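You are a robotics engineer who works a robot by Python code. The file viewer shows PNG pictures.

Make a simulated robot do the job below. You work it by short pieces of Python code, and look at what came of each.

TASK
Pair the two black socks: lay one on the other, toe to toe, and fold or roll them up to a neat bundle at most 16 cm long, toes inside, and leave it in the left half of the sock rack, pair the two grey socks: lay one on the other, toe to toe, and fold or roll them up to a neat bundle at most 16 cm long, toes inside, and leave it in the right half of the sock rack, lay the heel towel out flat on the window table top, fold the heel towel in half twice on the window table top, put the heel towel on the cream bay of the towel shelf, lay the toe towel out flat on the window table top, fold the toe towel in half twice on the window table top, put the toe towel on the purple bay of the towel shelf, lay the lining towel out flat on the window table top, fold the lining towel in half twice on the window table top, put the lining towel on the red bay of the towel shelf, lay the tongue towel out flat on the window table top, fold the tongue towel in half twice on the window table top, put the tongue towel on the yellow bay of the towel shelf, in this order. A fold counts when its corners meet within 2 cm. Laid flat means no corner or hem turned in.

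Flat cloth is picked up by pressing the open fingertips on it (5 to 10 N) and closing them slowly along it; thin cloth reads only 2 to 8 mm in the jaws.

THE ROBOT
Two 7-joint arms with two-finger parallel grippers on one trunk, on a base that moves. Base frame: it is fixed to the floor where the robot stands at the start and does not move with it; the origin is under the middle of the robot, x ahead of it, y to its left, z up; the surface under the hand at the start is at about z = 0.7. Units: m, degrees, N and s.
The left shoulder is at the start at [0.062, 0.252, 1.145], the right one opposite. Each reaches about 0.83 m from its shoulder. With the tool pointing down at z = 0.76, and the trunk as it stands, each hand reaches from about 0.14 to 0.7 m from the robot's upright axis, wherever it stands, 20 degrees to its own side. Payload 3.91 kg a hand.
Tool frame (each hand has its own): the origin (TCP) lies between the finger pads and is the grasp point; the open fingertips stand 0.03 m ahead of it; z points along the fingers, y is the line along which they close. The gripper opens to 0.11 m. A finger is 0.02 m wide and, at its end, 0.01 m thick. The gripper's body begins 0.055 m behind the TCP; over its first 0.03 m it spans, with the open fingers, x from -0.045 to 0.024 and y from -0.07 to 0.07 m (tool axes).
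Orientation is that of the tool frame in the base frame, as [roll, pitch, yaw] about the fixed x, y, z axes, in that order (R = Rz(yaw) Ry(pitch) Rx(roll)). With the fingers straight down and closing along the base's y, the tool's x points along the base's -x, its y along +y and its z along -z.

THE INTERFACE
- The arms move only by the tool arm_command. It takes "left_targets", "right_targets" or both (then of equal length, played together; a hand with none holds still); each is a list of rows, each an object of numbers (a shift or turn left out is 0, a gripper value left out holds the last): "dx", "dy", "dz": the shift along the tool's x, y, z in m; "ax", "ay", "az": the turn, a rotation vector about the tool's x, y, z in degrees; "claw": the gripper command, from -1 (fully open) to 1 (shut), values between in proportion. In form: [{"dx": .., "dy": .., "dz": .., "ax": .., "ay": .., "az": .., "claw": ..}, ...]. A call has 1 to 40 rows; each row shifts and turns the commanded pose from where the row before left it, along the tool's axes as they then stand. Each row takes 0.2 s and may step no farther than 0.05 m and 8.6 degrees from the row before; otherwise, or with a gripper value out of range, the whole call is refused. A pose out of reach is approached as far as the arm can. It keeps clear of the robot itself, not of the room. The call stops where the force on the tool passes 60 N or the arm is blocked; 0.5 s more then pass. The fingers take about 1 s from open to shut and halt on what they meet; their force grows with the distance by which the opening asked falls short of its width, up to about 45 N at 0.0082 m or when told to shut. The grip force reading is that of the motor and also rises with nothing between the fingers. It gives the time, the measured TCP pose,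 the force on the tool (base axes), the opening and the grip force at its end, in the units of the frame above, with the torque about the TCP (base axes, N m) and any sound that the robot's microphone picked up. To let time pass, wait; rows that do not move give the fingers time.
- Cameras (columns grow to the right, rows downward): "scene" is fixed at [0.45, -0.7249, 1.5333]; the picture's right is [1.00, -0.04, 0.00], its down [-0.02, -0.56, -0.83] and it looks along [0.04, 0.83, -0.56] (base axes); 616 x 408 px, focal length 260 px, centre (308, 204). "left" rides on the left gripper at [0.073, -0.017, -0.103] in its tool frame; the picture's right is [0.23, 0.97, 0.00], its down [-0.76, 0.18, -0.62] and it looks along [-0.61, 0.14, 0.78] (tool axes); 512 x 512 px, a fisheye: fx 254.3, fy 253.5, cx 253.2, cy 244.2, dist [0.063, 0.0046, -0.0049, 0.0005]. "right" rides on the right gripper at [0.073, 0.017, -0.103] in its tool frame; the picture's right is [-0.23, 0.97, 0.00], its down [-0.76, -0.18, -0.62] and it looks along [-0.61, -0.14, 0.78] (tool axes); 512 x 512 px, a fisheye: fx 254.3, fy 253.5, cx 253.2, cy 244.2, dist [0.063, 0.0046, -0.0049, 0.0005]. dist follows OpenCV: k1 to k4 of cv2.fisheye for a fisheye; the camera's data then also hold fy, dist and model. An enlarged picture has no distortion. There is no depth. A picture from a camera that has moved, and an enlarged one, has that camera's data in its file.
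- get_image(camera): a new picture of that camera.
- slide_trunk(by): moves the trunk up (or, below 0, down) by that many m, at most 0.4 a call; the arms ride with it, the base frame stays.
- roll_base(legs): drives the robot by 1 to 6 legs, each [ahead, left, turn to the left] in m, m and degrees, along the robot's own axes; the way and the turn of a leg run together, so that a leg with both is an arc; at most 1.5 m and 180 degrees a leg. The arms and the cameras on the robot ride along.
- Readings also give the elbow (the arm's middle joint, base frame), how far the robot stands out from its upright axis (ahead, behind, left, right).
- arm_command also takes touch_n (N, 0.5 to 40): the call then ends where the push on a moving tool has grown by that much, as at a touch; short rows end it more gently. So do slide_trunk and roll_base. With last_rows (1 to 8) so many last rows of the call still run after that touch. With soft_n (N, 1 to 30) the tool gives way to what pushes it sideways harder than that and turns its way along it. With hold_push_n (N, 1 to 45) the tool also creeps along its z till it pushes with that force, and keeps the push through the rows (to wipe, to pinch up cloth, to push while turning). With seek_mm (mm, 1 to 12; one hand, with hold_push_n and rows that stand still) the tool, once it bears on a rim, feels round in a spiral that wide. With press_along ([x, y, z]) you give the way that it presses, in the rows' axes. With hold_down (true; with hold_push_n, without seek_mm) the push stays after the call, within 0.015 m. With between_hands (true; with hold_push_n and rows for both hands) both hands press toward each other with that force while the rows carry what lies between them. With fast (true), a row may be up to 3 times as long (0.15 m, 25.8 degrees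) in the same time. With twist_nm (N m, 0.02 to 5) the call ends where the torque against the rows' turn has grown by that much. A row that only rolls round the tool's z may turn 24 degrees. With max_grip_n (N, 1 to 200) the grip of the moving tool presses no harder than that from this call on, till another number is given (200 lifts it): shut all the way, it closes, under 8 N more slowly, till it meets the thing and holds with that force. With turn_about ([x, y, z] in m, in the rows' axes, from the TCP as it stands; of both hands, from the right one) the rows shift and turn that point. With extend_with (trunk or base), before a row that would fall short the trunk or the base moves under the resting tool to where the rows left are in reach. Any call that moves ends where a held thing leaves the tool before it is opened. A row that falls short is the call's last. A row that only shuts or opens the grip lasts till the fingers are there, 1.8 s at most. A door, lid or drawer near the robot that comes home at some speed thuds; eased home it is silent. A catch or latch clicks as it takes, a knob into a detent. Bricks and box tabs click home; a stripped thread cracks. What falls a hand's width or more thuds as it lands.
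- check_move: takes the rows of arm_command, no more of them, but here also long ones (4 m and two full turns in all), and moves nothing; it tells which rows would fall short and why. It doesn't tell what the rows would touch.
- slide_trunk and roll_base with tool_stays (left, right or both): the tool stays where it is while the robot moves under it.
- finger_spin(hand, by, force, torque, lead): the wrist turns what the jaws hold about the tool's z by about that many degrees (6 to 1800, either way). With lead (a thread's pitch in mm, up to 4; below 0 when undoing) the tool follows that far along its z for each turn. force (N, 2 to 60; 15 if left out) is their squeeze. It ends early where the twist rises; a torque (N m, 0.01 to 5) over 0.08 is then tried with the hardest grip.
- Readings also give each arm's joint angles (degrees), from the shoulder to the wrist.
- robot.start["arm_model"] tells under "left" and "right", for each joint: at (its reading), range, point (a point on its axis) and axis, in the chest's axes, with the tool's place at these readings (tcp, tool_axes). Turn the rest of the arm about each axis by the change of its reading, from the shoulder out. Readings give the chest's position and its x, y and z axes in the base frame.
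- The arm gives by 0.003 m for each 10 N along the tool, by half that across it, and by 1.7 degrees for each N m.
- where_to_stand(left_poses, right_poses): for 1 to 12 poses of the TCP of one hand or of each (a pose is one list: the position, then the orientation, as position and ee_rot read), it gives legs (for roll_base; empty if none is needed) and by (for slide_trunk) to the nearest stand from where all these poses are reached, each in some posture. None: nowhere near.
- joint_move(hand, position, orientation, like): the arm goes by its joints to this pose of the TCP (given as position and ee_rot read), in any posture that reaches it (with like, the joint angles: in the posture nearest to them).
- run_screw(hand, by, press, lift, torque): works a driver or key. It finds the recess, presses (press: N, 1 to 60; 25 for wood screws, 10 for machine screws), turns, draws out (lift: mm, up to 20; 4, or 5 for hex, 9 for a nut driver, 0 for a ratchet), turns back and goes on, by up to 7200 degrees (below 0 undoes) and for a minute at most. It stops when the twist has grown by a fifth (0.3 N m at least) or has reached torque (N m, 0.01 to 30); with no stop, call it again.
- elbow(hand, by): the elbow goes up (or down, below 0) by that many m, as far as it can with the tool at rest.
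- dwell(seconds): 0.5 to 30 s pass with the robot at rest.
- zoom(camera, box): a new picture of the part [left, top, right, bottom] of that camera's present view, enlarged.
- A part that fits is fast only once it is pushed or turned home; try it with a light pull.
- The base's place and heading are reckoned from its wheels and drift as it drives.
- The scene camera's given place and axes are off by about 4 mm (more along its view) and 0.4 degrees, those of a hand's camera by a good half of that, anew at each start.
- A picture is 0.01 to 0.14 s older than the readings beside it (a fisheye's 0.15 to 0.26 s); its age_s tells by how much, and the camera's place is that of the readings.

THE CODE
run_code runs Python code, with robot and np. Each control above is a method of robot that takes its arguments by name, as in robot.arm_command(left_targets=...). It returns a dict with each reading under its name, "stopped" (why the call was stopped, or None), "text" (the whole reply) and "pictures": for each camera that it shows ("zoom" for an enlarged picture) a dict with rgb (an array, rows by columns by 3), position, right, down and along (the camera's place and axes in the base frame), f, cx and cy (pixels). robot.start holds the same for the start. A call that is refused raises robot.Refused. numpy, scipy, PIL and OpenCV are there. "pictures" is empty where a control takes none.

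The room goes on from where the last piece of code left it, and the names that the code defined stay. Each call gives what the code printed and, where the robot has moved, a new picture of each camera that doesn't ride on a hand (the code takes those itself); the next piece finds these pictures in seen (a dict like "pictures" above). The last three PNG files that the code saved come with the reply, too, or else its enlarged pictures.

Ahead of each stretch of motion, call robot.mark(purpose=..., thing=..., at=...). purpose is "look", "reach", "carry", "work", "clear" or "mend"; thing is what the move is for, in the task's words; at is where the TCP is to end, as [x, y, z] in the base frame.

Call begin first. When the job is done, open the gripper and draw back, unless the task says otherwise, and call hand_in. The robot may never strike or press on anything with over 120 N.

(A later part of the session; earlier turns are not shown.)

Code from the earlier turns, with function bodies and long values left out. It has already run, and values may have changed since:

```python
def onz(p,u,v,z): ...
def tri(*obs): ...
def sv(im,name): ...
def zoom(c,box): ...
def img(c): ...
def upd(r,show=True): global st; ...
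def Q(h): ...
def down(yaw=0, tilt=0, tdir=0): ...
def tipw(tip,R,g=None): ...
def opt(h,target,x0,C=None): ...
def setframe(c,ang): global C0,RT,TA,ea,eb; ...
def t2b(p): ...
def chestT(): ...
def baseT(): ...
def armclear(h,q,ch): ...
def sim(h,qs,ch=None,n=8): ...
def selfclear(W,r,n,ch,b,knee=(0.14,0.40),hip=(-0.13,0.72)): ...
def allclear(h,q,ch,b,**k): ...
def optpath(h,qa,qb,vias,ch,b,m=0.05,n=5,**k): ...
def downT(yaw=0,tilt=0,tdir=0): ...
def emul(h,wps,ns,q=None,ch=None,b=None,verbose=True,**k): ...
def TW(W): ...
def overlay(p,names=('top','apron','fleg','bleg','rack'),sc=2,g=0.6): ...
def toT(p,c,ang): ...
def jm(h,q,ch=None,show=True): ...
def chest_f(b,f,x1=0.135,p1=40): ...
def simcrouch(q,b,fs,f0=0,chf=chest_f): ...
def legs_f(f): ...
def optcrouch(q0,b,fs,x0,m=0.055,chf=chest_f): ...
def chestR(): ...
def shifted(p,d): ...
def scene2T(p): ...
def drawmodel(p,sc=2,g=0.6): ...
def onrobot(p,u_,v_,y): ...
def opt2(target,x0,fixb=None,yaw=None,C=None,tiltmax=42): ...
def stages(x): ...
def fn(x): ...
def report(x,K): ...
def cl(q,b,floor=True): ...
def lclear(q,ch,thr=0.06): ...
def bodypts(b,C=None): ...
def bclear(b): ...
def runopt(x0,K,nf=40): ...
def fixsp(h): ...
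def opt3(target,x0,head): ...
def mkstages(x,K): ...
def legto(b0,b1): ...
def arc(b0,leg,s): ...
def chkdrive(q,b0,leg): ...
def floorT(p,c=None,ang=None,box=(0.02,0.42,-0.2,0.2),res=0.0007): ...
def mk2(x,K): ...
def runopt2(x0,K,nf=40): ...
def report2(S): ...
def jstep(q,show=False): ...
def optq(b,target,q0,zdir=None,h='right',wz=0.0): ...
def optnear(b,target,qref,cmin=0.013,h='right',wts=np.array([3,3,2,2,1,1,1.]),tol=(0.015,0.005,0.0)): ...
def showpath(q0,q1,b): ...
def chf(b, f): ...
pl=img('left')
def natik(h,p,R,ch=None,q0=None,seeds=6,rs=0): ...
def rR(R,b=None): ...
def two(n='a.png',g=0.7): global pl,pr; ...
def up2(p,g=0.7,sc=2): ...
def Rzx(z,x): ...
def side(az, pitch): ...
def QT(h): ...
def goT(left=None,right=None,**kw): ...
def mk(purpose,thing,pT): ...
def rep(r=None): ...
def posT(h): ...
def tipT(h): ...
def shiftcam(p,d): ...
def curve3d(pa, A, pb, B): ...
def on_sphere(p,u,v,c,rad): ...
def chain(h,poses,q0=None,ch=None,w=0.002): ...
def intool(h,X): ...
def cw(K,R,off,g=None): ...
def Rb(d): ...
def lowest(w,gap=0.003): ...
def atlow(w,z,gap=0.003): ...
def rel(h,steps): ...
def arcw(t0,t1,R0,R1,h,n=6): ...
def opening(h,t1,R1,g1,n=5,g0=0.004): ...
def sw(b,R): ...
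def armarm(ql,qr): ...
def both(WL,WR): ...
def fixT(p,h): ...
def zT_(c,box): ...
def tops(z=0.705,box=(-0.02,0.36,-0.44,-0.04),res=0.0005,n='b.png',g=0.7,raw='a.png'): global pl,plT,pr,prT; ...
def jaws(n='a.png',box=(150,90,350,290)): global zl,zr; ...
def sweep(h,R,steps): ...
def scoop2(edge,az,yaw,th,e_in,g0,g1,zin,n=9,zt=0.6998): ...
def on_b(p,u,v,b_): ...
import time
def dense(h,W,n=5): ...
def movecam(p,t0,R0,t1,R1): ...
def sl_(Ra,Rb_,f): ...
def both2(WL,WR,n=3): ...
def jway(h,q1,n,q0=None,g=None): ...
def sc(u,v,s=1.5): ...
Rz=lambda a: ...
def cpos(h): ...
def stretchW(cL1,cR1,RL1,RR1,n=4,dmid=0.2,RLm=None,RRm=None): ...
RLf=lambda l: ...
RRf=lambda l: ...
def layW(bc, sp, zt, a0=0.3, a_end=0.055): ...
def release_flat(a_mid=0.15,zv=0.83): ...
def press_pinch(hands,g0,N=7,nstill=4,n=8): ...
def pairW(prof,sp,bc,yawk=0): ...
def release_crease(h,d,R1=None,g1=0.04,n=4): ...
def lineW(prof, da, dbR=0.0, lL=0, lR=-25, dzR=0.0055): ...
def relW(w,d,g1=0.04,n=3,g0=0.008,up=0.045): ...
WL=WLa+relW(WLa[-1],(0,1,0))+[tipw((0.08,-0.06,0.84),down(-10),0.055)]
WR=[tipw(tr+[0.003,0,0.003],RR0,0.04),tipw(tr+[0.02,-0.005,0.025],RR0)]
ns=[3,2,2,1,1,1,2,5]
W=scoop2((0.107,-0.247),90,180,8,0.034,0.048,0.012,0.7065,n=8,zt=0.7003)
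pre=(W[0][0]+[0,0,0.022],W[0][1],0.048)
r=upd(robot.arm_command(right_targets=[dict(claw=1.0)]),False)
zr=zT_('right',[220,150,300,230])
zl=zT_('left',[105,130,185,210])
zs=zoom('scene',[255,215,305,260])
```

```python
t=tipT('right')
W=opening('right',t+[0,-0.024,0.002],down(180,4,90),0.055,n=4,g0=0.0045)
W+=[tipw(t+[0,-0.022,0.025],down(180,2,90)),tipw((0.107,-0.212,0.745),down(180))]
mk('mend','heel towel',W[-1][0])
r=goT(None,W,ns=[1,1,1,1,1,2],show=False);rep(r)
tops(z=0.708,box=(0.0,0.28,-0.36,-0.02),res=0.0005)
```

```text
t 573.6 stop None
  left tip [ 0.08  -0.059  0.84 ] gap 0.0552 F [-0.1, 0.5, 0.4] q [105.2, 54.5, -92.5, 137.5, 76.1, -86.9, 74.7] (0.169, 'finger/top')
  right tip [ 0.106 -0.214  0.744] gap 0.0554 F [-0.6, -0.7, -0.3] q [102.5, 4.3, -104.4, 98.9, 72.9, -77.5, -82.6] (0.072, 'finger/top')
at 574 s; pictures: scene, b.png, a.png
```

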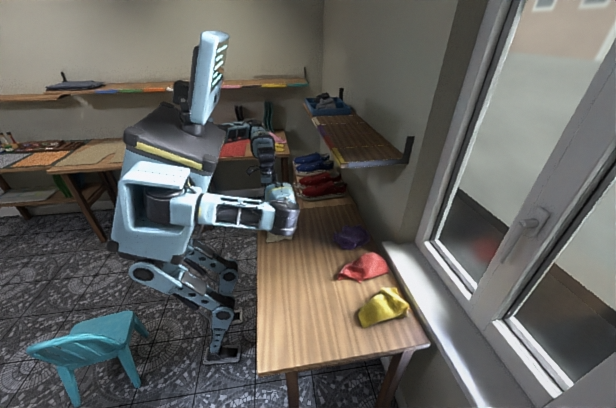

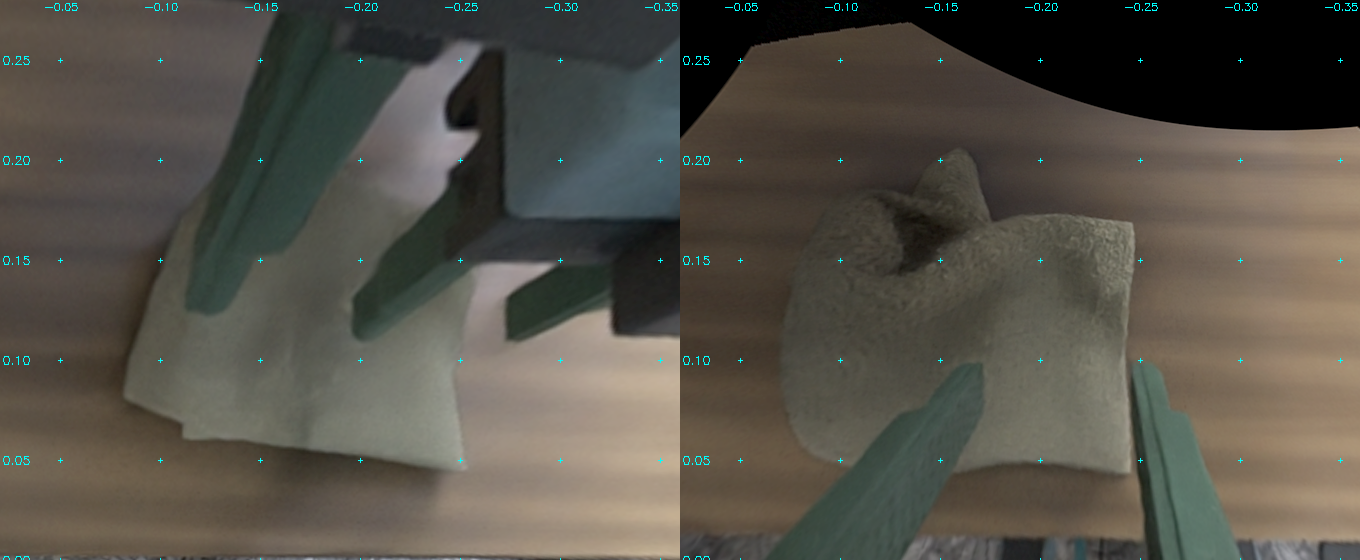

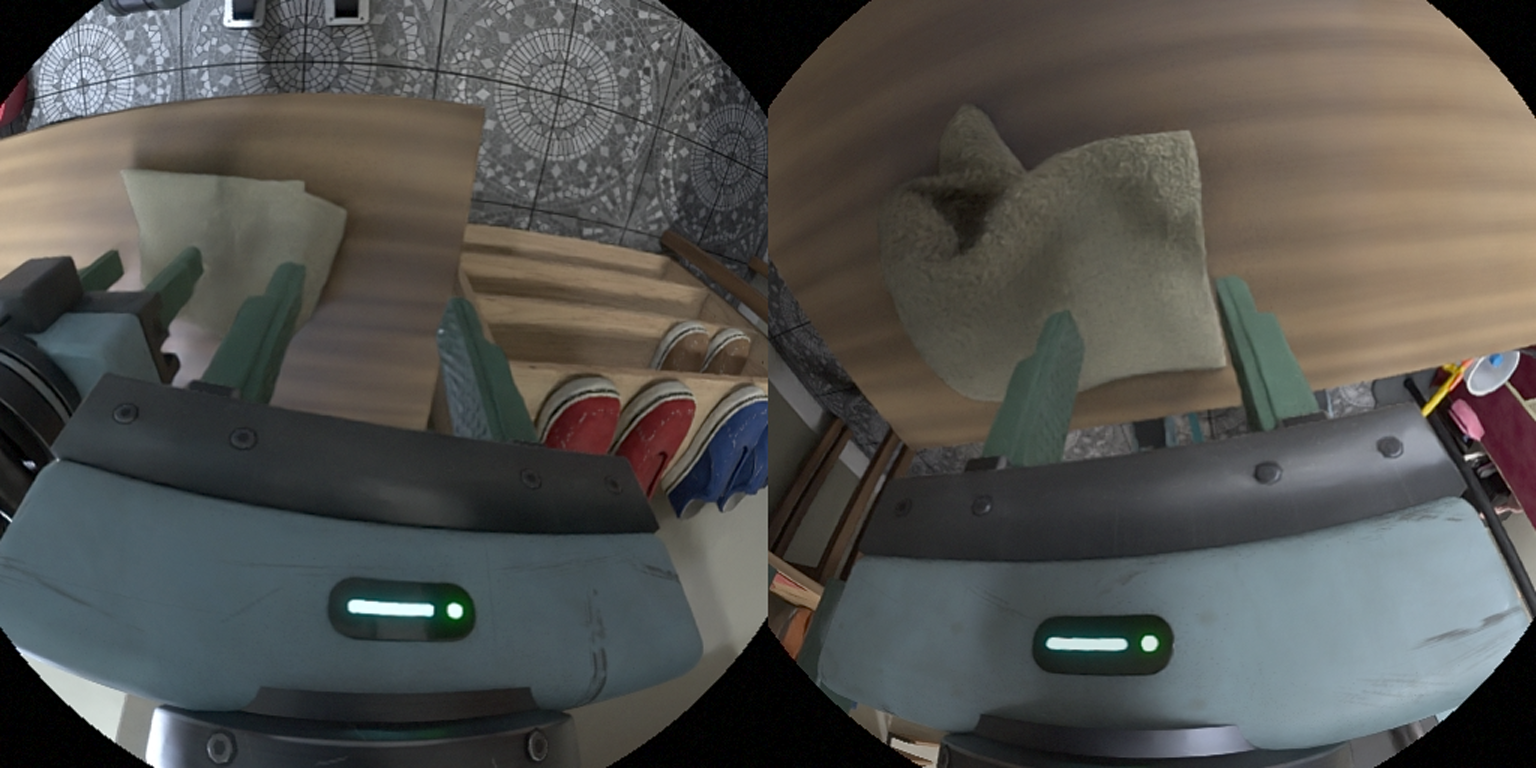

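```python
W=[tipw((0.107,-0.2095,0.7115),down(180),0.051)]
mk('mend','heel towel',W[-1][0])
r=goT(None,W,ns=[3],show=False);rep(r)
r=press_pinch(('right',),0.051,N=9,nstill=3,n=8);rep(r)
zr=zT_('right',[150,90,350,290]);zl=zT_('left',[40,80,240,280]);sv(np.hstack([up2(zl,0.6,sc=1.5),up2(zr,sc=1.5)]),'a.png')
```

```text
t 574.6 stop None
  left tip [ 0.081 -0.06   0.842] gap 0.0552 F [0.5, -0.2, -0.3] q [105.2, 54.5, -92.5, 137.5, 76.0, -86.8, 74.7] (0.169, 'finger/top')
  right tip [ 0.108 -0.209  0.713] gap 0.0511 F [0.0, -1.3, 3.5] q [99.5, 2.8, -106.4, 95.0, 69.8, -75.1, -83.5] (0.041, 'finger/top')
t 577.3 stop None
  left tip [ 0.081 -0.06   0.841] gap 0.0552 F [-0.5, -0.3, -1.3] q [105.2, 54.5, -92.5, 137.5, 76.0, -86.8, 74.7] (0.169, 'finger/top')
  right tip [ 0.109 -0.208  0.712] gap 0.0092 F [1.2, 2.2, 8.3] q [99.2, 3.0, -106.4, 94.9, 69.5, -74.7, -83.7] (0.039, 'finger/top')
at 577 s; pictures: scene, a.png
```

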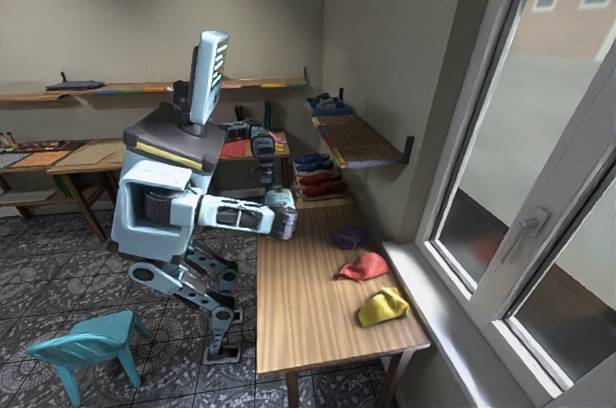

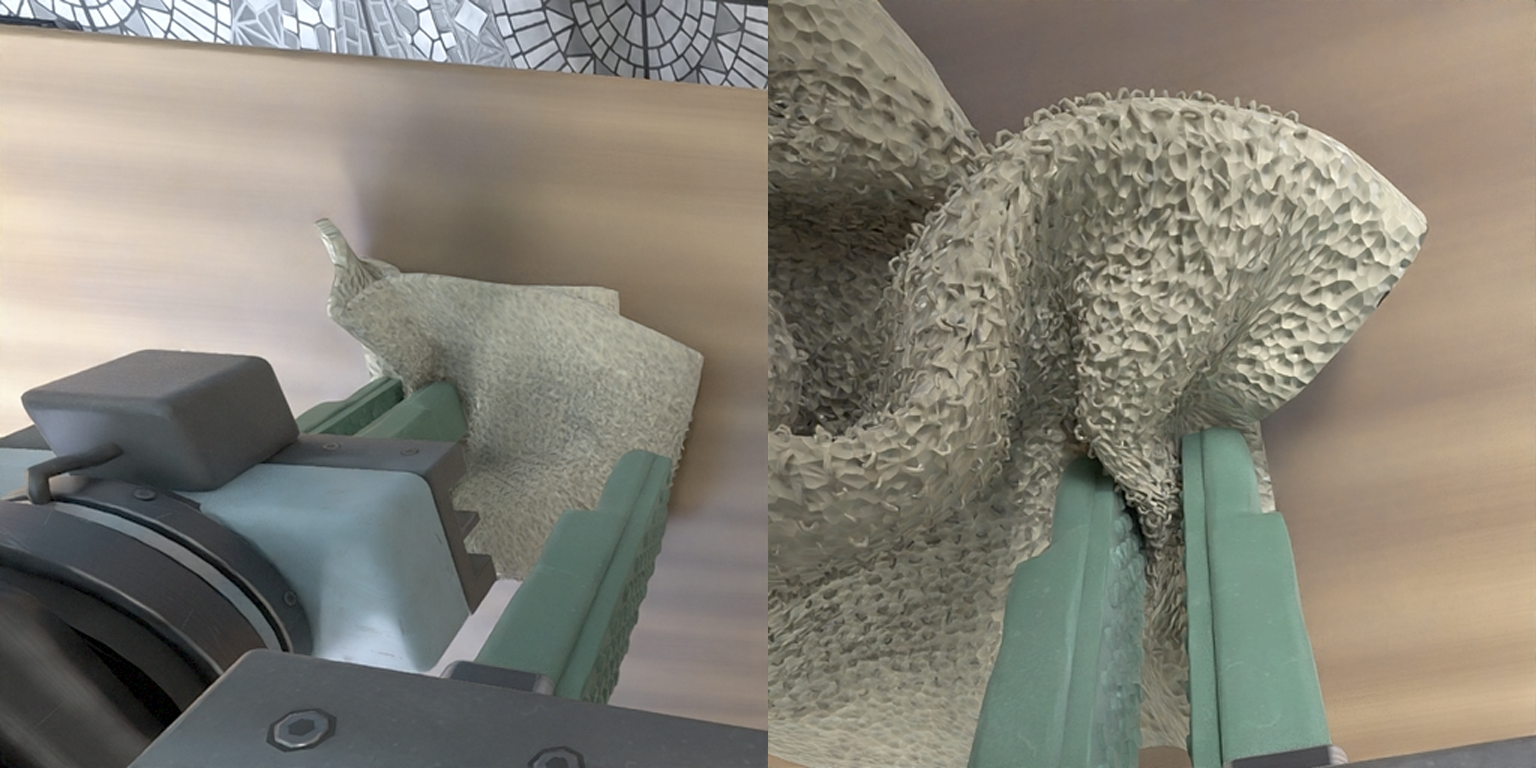

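```python
W=[tipw((0.11,-0.21,0.80),down(180)),tipw((0.135,-0.20,0.945),down(180,8,90))]
both2(None,W,1)
mk('mend','heel towel',W[-1][0])
r=goT(None,W,ns=[4,5],show=False);rep(r)
time.sleep(2)
two('a.png')
zs=zoom('scene',[250,170,330,260]);zsT=scene2T(zs); sv(up2(zs,0.7,1.5),'c.png')
```

```text
0 0.0 (0.024, 'body', 'body') [105  54 -92 138  76 -87  75] (0.169, 'finger/top') [ 107    5 -100  102   78  -82  -82] (0.129, 'finger/top')
0 0.0 (0.039, 'fore', 'body') [105  54 -92 138  76 -87  75] (0.169, 'finger/top') [117   9 -85 104  91 -87 -86] (0.11, 'cam/shelf')
t 579.6 stop None
  left tip [ 0.081 -0.06   0.841] gap 0.0552 F [-0.6, 0.4, -0.3] q [105.4, 54.6, -92.4, 137.6, 76.2, -87.0, 74.7] (0.17, 'finger/top')
  right tip [ 0.134 -0.202  0.94 ] gap 0.009 F [-0.2, 0.7, -0.7] q [117.7, 8.6, -85.5, 104.2, 90.9, -87.2, -84.9] (0.112, 'cam/shelf')
at 583 s; pictures: scene, a.png, c.png
```

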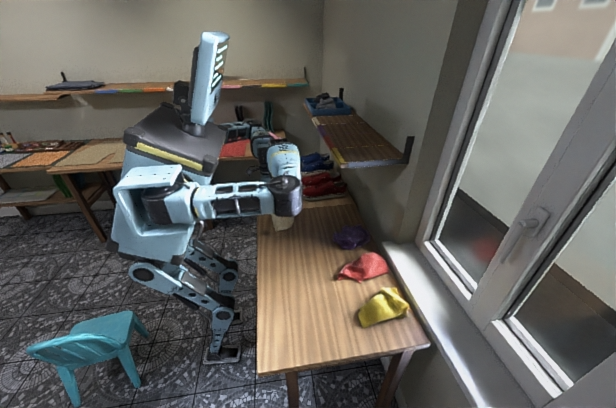

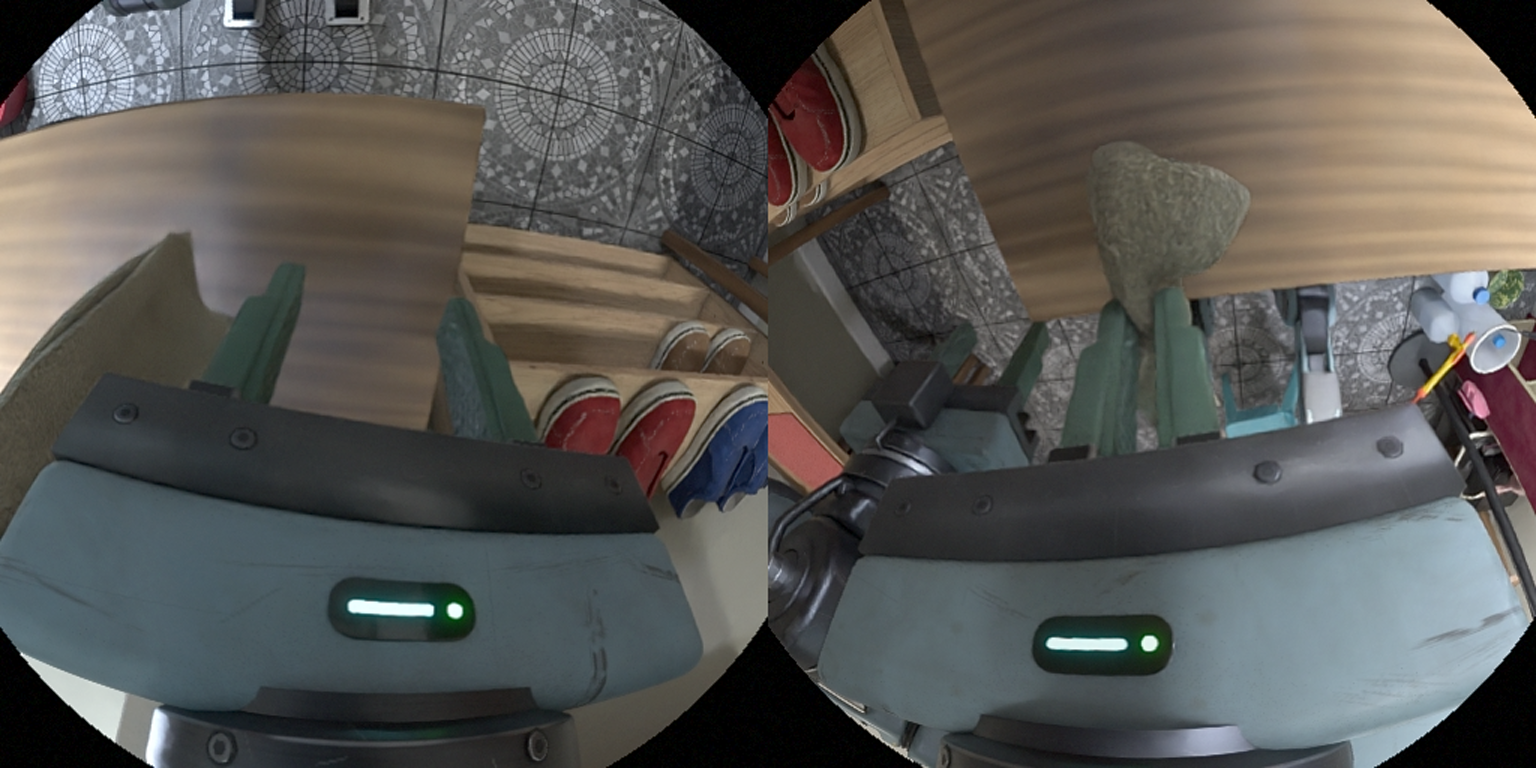

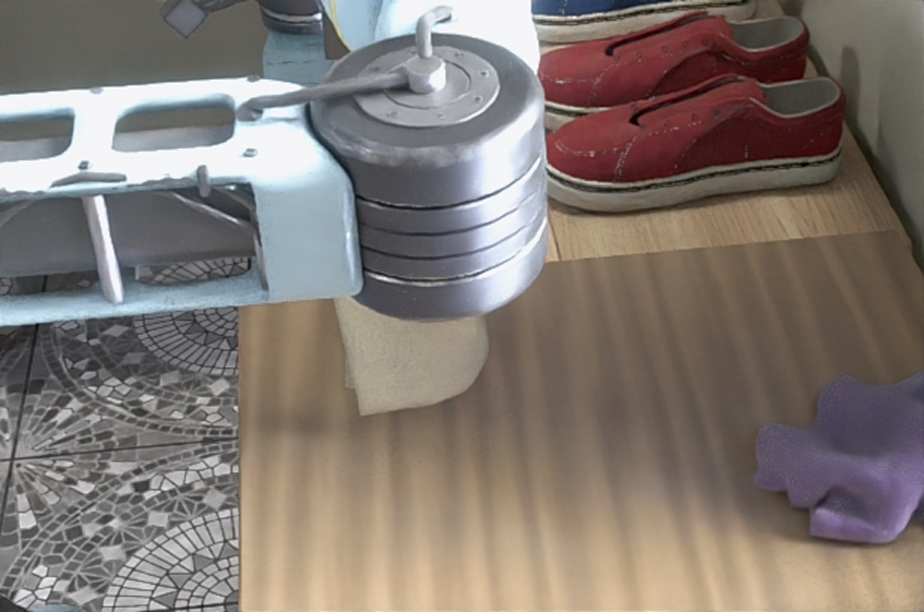

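```python
plT=fixT(pl,'left')
print(tri((plT,190/1.5,233/1.5),(zsT,350/1.5,385/1.5)),tri((plT,168/1.5,233/1.5),(zsT,363/1.5,410/1.5)))
aS=0.14
prof=[(-0.125,0.945,14),(-0.13,0.93,14),(-0.15,0.915,14),(-0.185,0.897,14),(-0.24,0.853,14),(-0.31,0.778,12),(-0.358,0.732,8),(-0.372,0.72,4),(-0.364,0.7095,0)]
WR=[tipw((aS,b,z),down(180,t_,90)) for b,z,t_ in prof]
WL=[tipw((0.10,0.03,0.85),down(-10))]*3+[tipw((0.10,b,z),down(y)) for b,z,y in((0.02,0.85,-10),(0.0,0.85,-8),(-0.05,0.84,-5),(-0.09,0.83,-2),(-0.11,0.825,0),(-0.115,0.825,0))]
ns=[4,2,2,2,2,3,2,1,1]
both2(WL,WR,1);goT(WL,WR,ns=ns,check=True)
```

```text
(array([ 0.0839, -0.1854,  0.7394]), [0.0041, 0.0041]) (array([ 0.0888, -0.2066,  0.7317]), [0.0013, 0.0013])
0.0 0.0 (0.063, 'fore', 'body') [107  71 -91 135  80 -84  55] (0.179, 'finger/top') [116   0 -84  94  88 -82 -86] (0.106, 'cam/shelf')
0.0 0.0 (0.068, 'body', 'finger') [107  71 -91 135  80 -84  55] (0.179, 'finger/top') [115   0 -85  95  87 -81 -86] (0.109, 'cam/shelf')
0.0 0.0 (0.087, 'body', 'finger') [107  71 -91 135  80 -84  55] (0.179, 'finger/top') [114   4 -87  99  86 -80 -86] (0.113, 'cam/shelf')
0.0 0.0 (0.1, 'body', 'body') [107  69 -91 135  80 -85  57] (0.179, 'finger/top') [112  10 -88 104  84 -78 -87] (0.121, 'cam/shelf')
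0.0 0.0 (0.124, 'body', 'body') [107  66 -91 135  79 -86  63] (0.179, 'finger/top') [108  20 -91 111  80 -75 -89] (0.145, 'cam/shelf')
0.0 0.0 (0.149, 'body', 'body') [105  56 -92 134  77 -86  75] (0.169, 'finger/top') [102  29 -98 114  73 -70 -95] (0.102, 'finger/top')
0.0 0.0 (0.165, 'body', 'body') [104  48 -92 132  75 -87  84] (0.159, 'finger/top') [ 100   34 -102  112   69  -68  -98] (0.058, 'finger/top')
0.0 0.0 (0.157, 'body', 'fore') [103  44 -92 130  74 -88  88] (0.154, 'finger/top') [ 100   33 -104  111   67  -70  -98] (0.047, 'finger/top')
0.0 0.0 (0.129, 'body', 'fore') [103  43 -92 130  74 -88  89] (0.154, 'finger/top') [  99   29 -105  108   67  -74  -96] (0.038, 'finger/top')
[4, 2, 2, 2, 2, 3, 2, 1, 1] every row is in reach
at 583 s; pictures: scene
```

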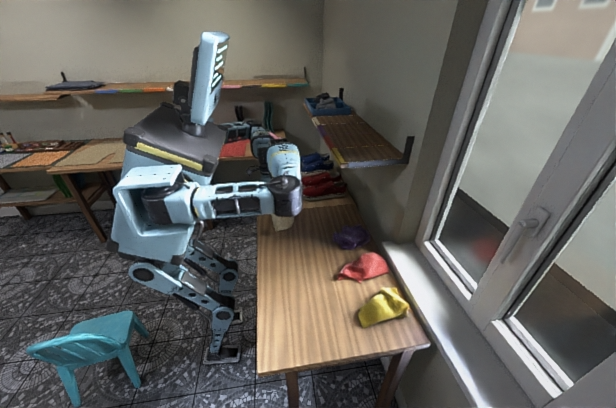

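```python
prof=[(-0.125,0.935,14),(-0.13,0.915,14),(-0.15,0.90,14),(-0.185,0.884,14),(-0.24,0.842,14),(-0.305,0.775,12),(-0.35,0.734,8),(-0.367,0.721,4),(-0.360,0.7105,0)]
WR=[tipw((aS,b,z),down(180,t_,90)) for b,z,t_ in prof]
mk('mend','heel towel',WR[-1][0])
r=goT(WL,WR,ns=[5,2,2,2,2,3,2,1,1],show=False);rep(r)
tops(z=0.708,box=(0.0,0.28,-0.44,-0.06),res=0.0005)
```

```text
t 587.4 stop None
  left tip [ 0.099 -0.116  0.823] gap 0.0552 F [0.2, 0.0, -0.2] q [103.0, 42.5, -92.6, 129.9, 74.0, -87.6, 88.9] (0.153, 'finger/top')
  right tip [ 0.142 -0.357  0.711] gap 0.0086 F [1.3, -1.2, 3.8] q [98.4, 27.9, -104.1, 107.5, 66.3, -73.7, -96.3] (0.039, 'finger/top')
at 587 s; pictures: scene, b.png, a.png
```

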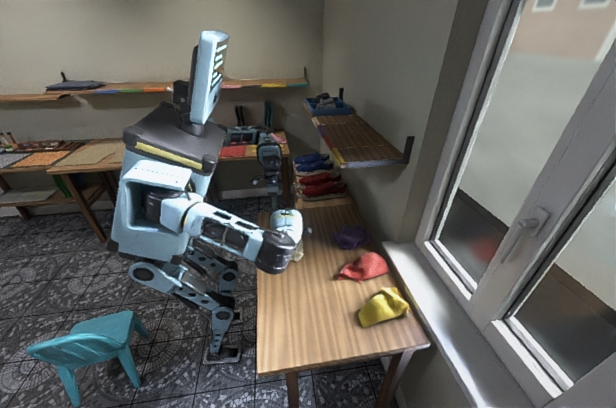

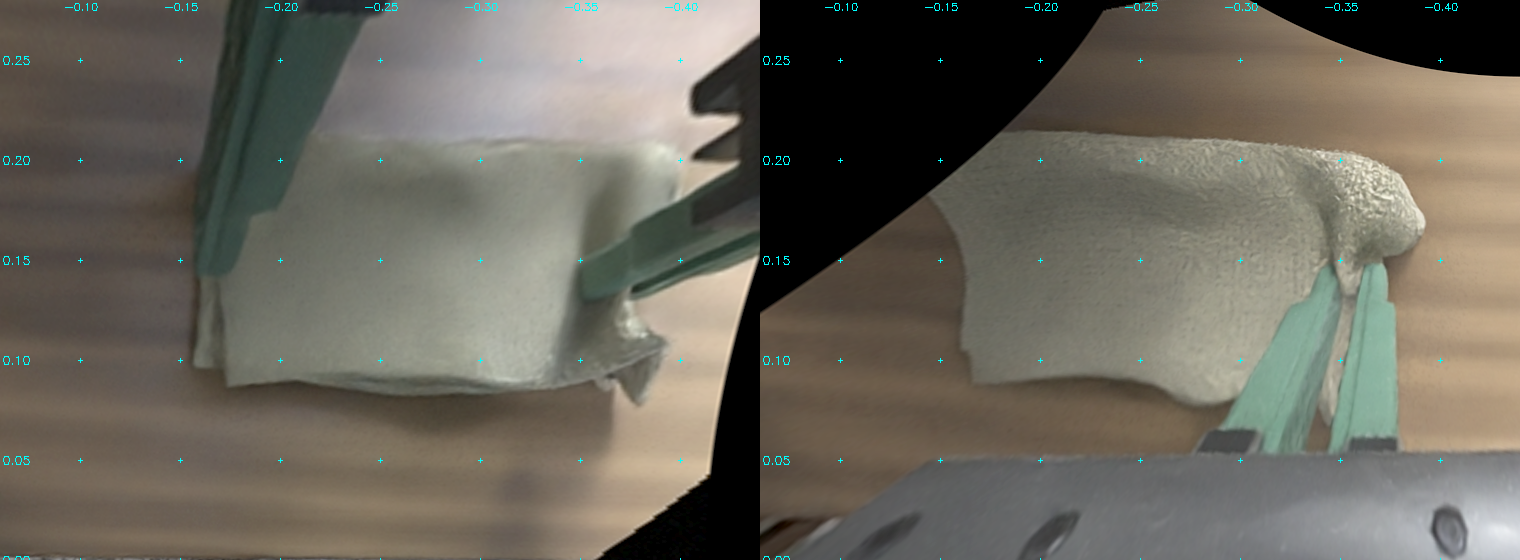

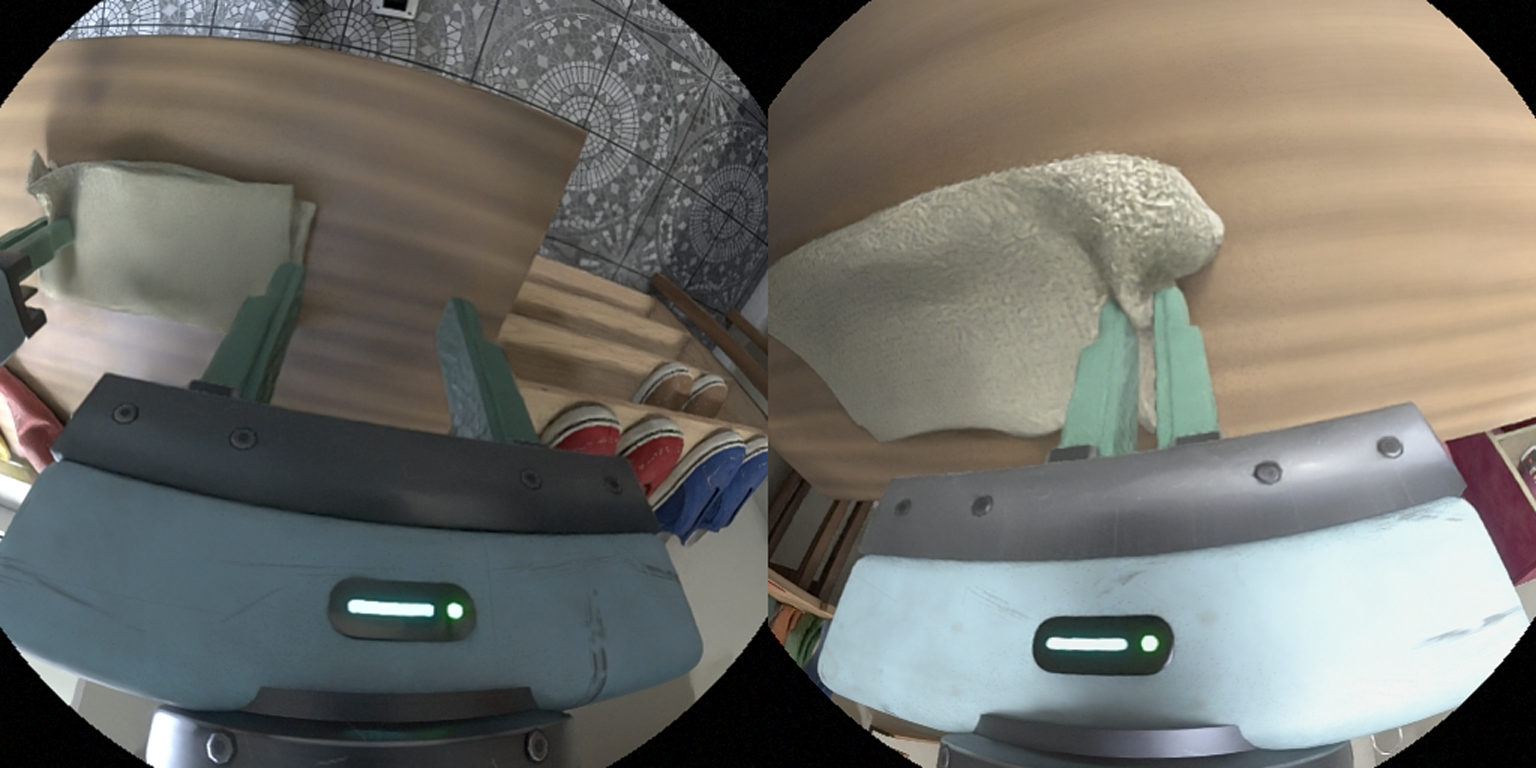

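```python
t=tipT('right')
W=opening('right',t+[0,-0.026,0.0],down(180),0.06,n=6,g0=0.0086)
W+=[tipw(t+[0,-0.03,0.03],down(180)),tipw((0.19,-0.32,0.775),Rb(-25)*down(180),0.055)]
WL=[tipw((0.099,-0.116,0.823),down(0))]*6+[tipw((0.095,-0.14,0.815),down(0)),tipw((0.085,-0.235,0.80),down(0))]
mk('mend','heel towel',W[-1][0])
r=goT(WL,W,ns=[1,1,1,1,1,1,2,4],show=False);rep(r)
tops(z=0.708,box=(0.0,0.28,-0.47,-0.09),res=0.0005)
zs=zoom('scene',[260,215,330,280]);zsT=scene2T(zs); sv(up2(zs,0.7,1.5),'c.png')
```

```text
t 590.3 stop None
  left tip [ 0.084 -0.234  0.801] gap 0.0552 F [-0.4, -0.6, -0.4] q [100.0, 20.1, -93.9, 118.9, 71.4, -89.3, 100.4] (0.129, 'finger/top')
  right tip [ 0.191 -0.32   0.771] gap 0.0549 F [-0.9, -0.4, 0.4] q [102.3, 13.7, -95.4, 73.7, 100.1, -90.3, -121.6] (0.08, 'fore/shelf')
at 590 s; pictures: scene, b.png, a.png, c.png
```

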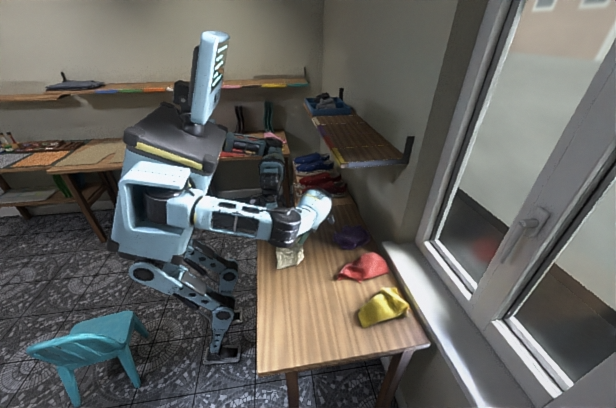

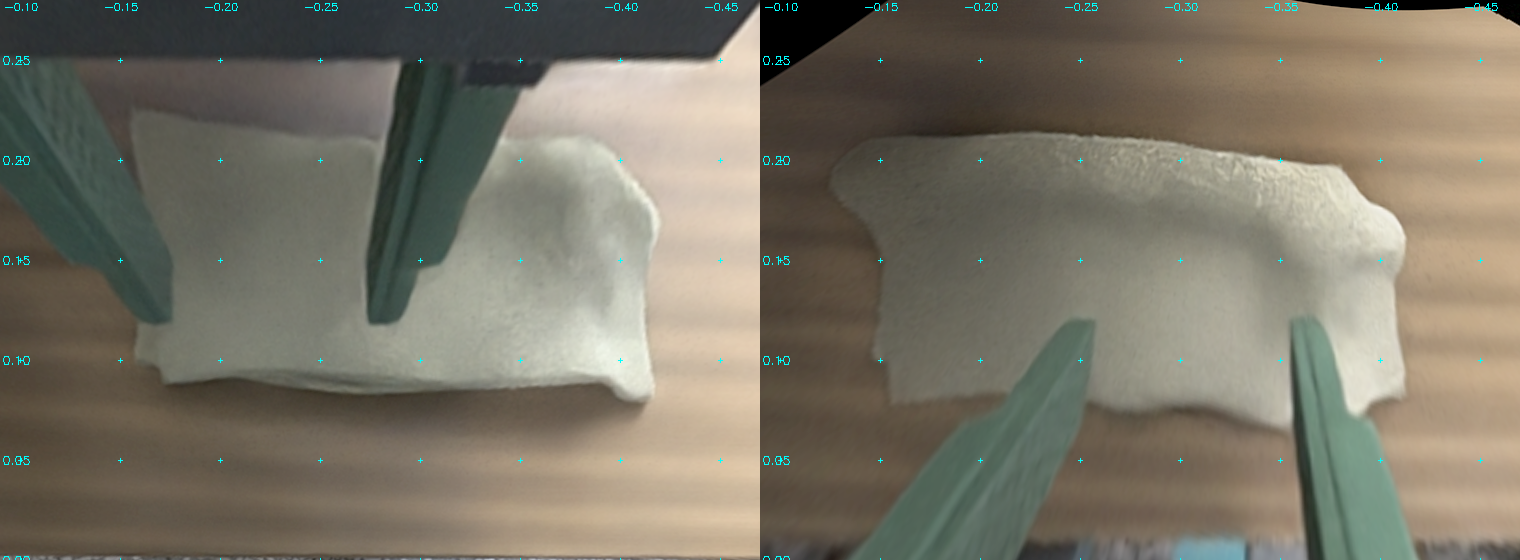

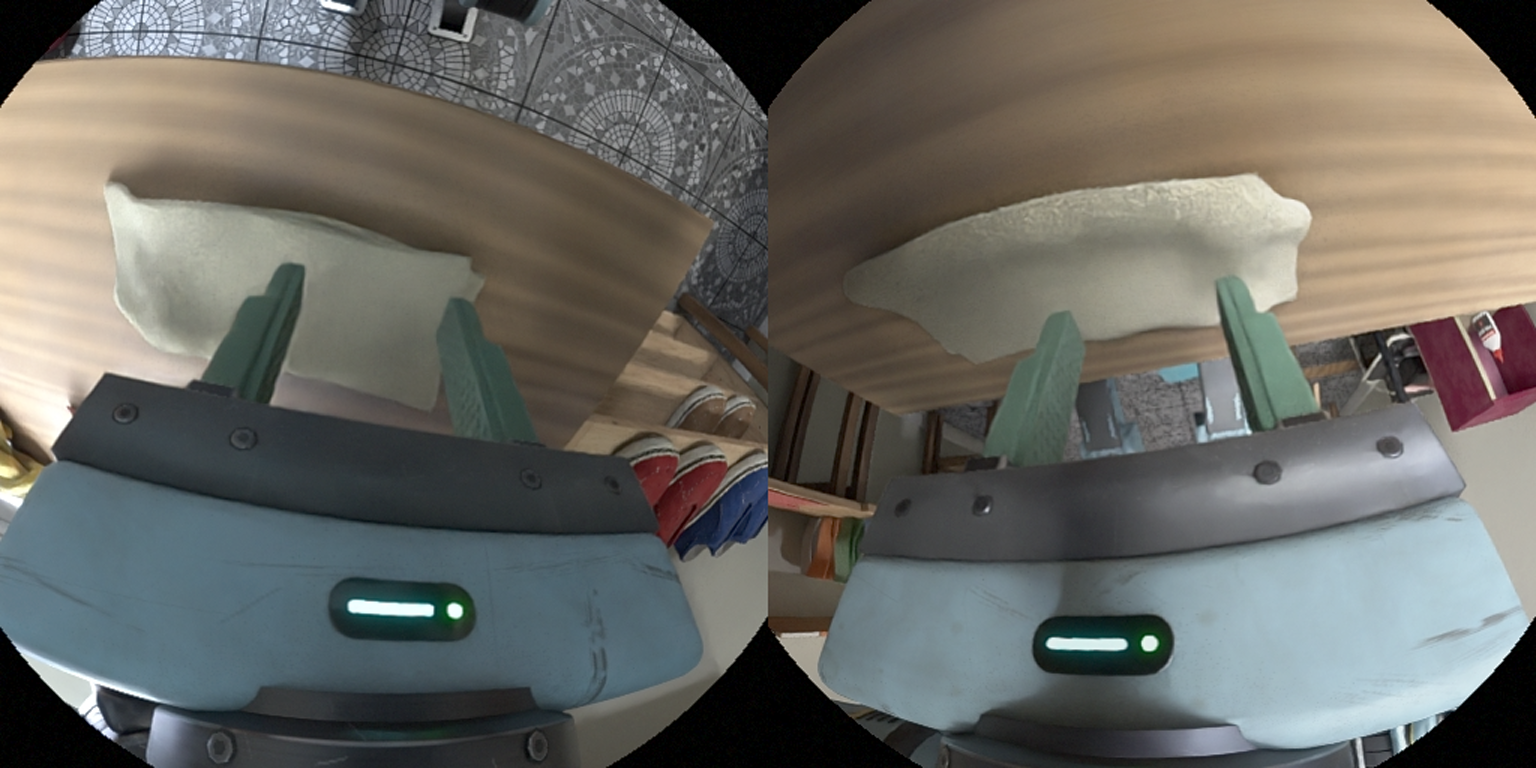

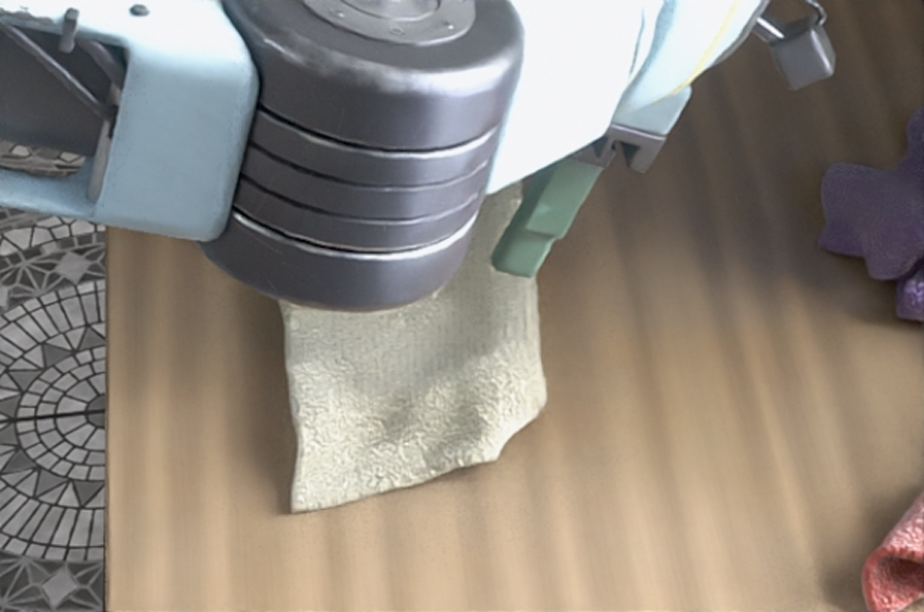

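```python
zs=zoom('scene',[270,250,310,277]);zsT=scene2T(zs); sv(up2(zs,0.8,1.5),'c.png')
z1=zT_('left',[55,100,175,240]);z2=zT_('right',[280,100,380,220]);sv(np.hstack([up2(z1,0.8,sc=1.5),up2(z2,0.8,sc=1.5)]),'a.png')
```

```text
at 590 s; pictures: c.png, a.png
```

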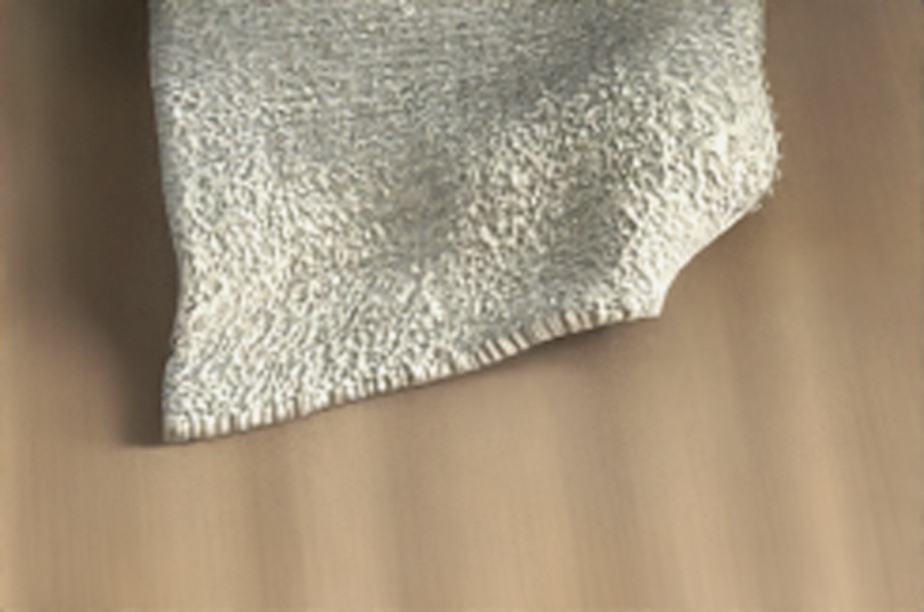

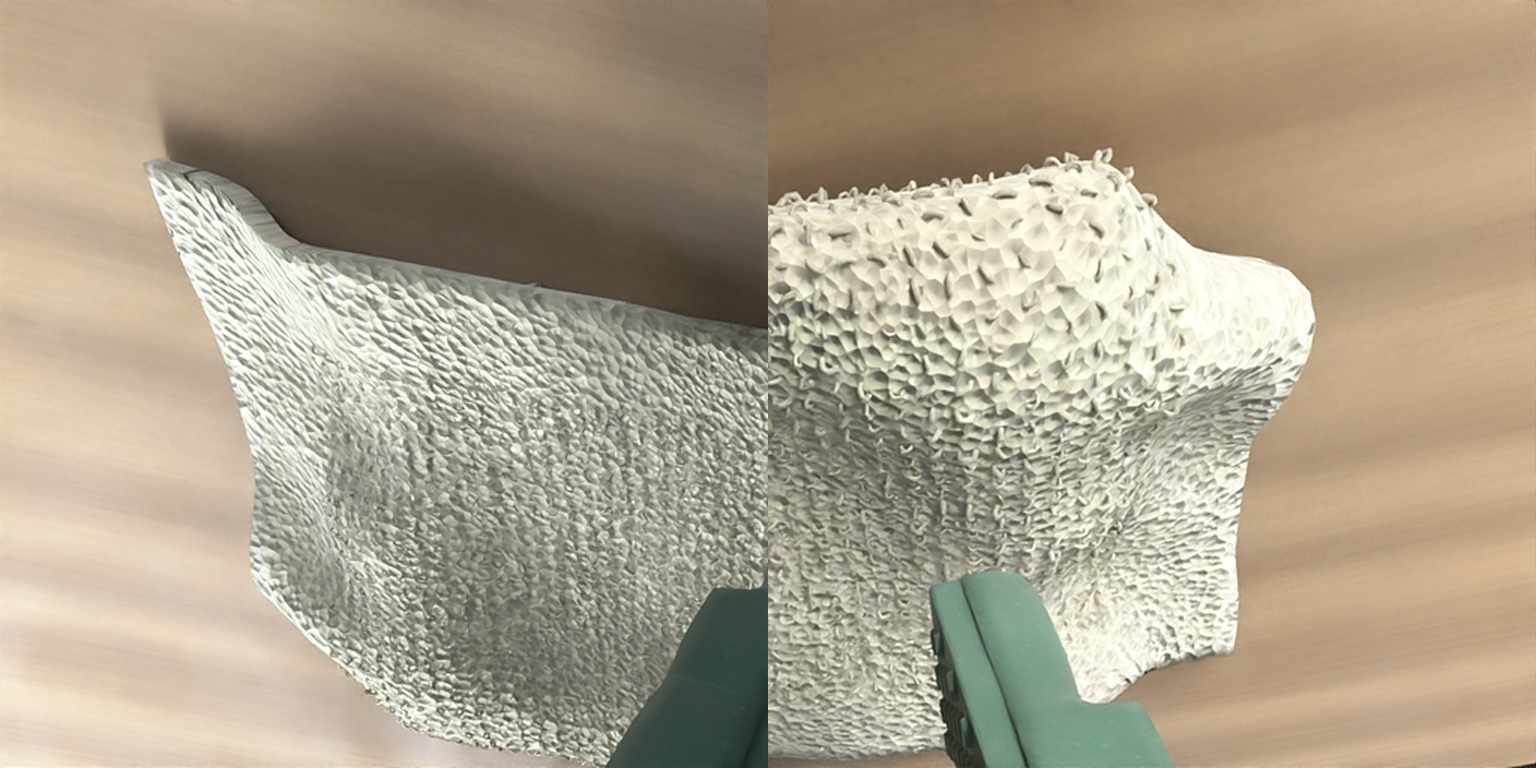

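```python
def repose(p,h,tip,R): return movecam(p,tipT(h),QT(h),np.array(tip),R)
pl=img('left');pr=img('right');plT=fixT(pl,'left');prT=fixT(pr,'right')
y=4.4
cl=repose(plT,'left',(0.112,-0.246,0.708),Rz(y)*down(0));cr=repose(prT,'right',(0.179,-0.241,0.709),Rz(y)*Rb(-25)*down(180))
u=np.array([0.068,0.0043,0]);u/=np.linalg.norm(u);n_=np.array([-u[1],u[0],0]);o=np.array([0.112,-0.246,0.708])
for nm,c,uv,z in(('Pnear',cl,(97,180),0.707),('Qnear',cl,(603,345),0.706),('Qcrease',cr,(868-768,322),0.712),('Pcrease',cr,(1435-768,245),0.712),('Pnear r',cr,(1352-768,378),0.707),('Qnear r',cr,(1020-768,415),0.707)):
    X=onz(c,uv[0]/1.5,uv[1]/1.5,z);print(nm,X.round(3),'along',round((X-o)@u,3),'across',round((X-o)@n_,3))
```

```text
Pnear [ 0.089 -0.365  0.707] along -0.03 across -0.118
Qnear [ 0.1   -0.136  0.706] along -0.005 across 0.111
Qcrease [ 0.209 -0.132  0.712] along 0.104 across 0.108
Pcrease [ 0.201 -0.356  0.712] along 0.082 across -0.115
Pnear r [ 0.062 -0.37   0.707] along -0.058 across -0.121
Qnear r [ 0.081 -0.142  0.707] along -0.025 across 0.105
at 590 s; pictures: none, as the robot has not moved
```

```python
WL,WR=lineW([(0.112,-0.29,0.738,0,1),(0.112,-0.29,0.7105,0,1)],0.073,0.0,dzR=0.003)
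mk('mend','heel towel',WL[-1][0])
r=goT(WL,WR,ns=[3,2],show=False);rep(r)
n=8
def slide_rows(h,dT,n): 
    d=QT(h).inv().apply(np.array(dT,float))/n
    return [dict(dx=float(d[0]),dy=float(d[1]),dz=float(d[2]))]*n
r=upd(robot.arm_command(left_targets=[dict(dx=0.0)]*2+slide_rows('left',(0,0.06,0),n),right_targets=[dict(dx=0.0)]*2+slide_rows('right',(0,0.048,0),n),hold_push_n=3.5),False);rep(r)
tops(z=0.708,box=(0.0,0.28,-0.44,-0.06),res=0.0005)
zs=zoom('scene',[260,215,330,280]);zsT=scene2T(zs); sv(up2(zs,0.7,1.5),'c.png')
```

```text
t 591.8 stop None
  left tip [ 0.112 -0.29   0.713] gap 0.0552 F [0.0, 1.1, 0.0] q [93.3, 9.5, -99.2, 98.8, 64.2, -81.5, 94.2] (0.041, 'finger/top')
  right tip [ 0.183 -0.29   0.716] gap 0.0549 F [0.1, -0.6, 0.8] q [97.6, 7.4, -98.2, 65.6, 97.6, -85.6, -123.0] (0.04, 'finger/top')
t 594.2 stop None
  left tip [ 0.114 -0.23   0.709] gap 0.0552 F [0.9, -1.9, 2.6] q [92.9, 19.7, -99.7, 106.9, 62.3, -80.3, 92.4] (0.037, 'finger/top')
  right tip [ 0.18  -0.242  0.711] gap 0.0549 F [0.7, -0.4, 3.6] q [96.0, -0.8, -97.1, 57.2, 96.8, -86.4, -123.0] (0.036, 'finger/top')
at 594 s; pictures: scene, b.png, a.png, c.png
```

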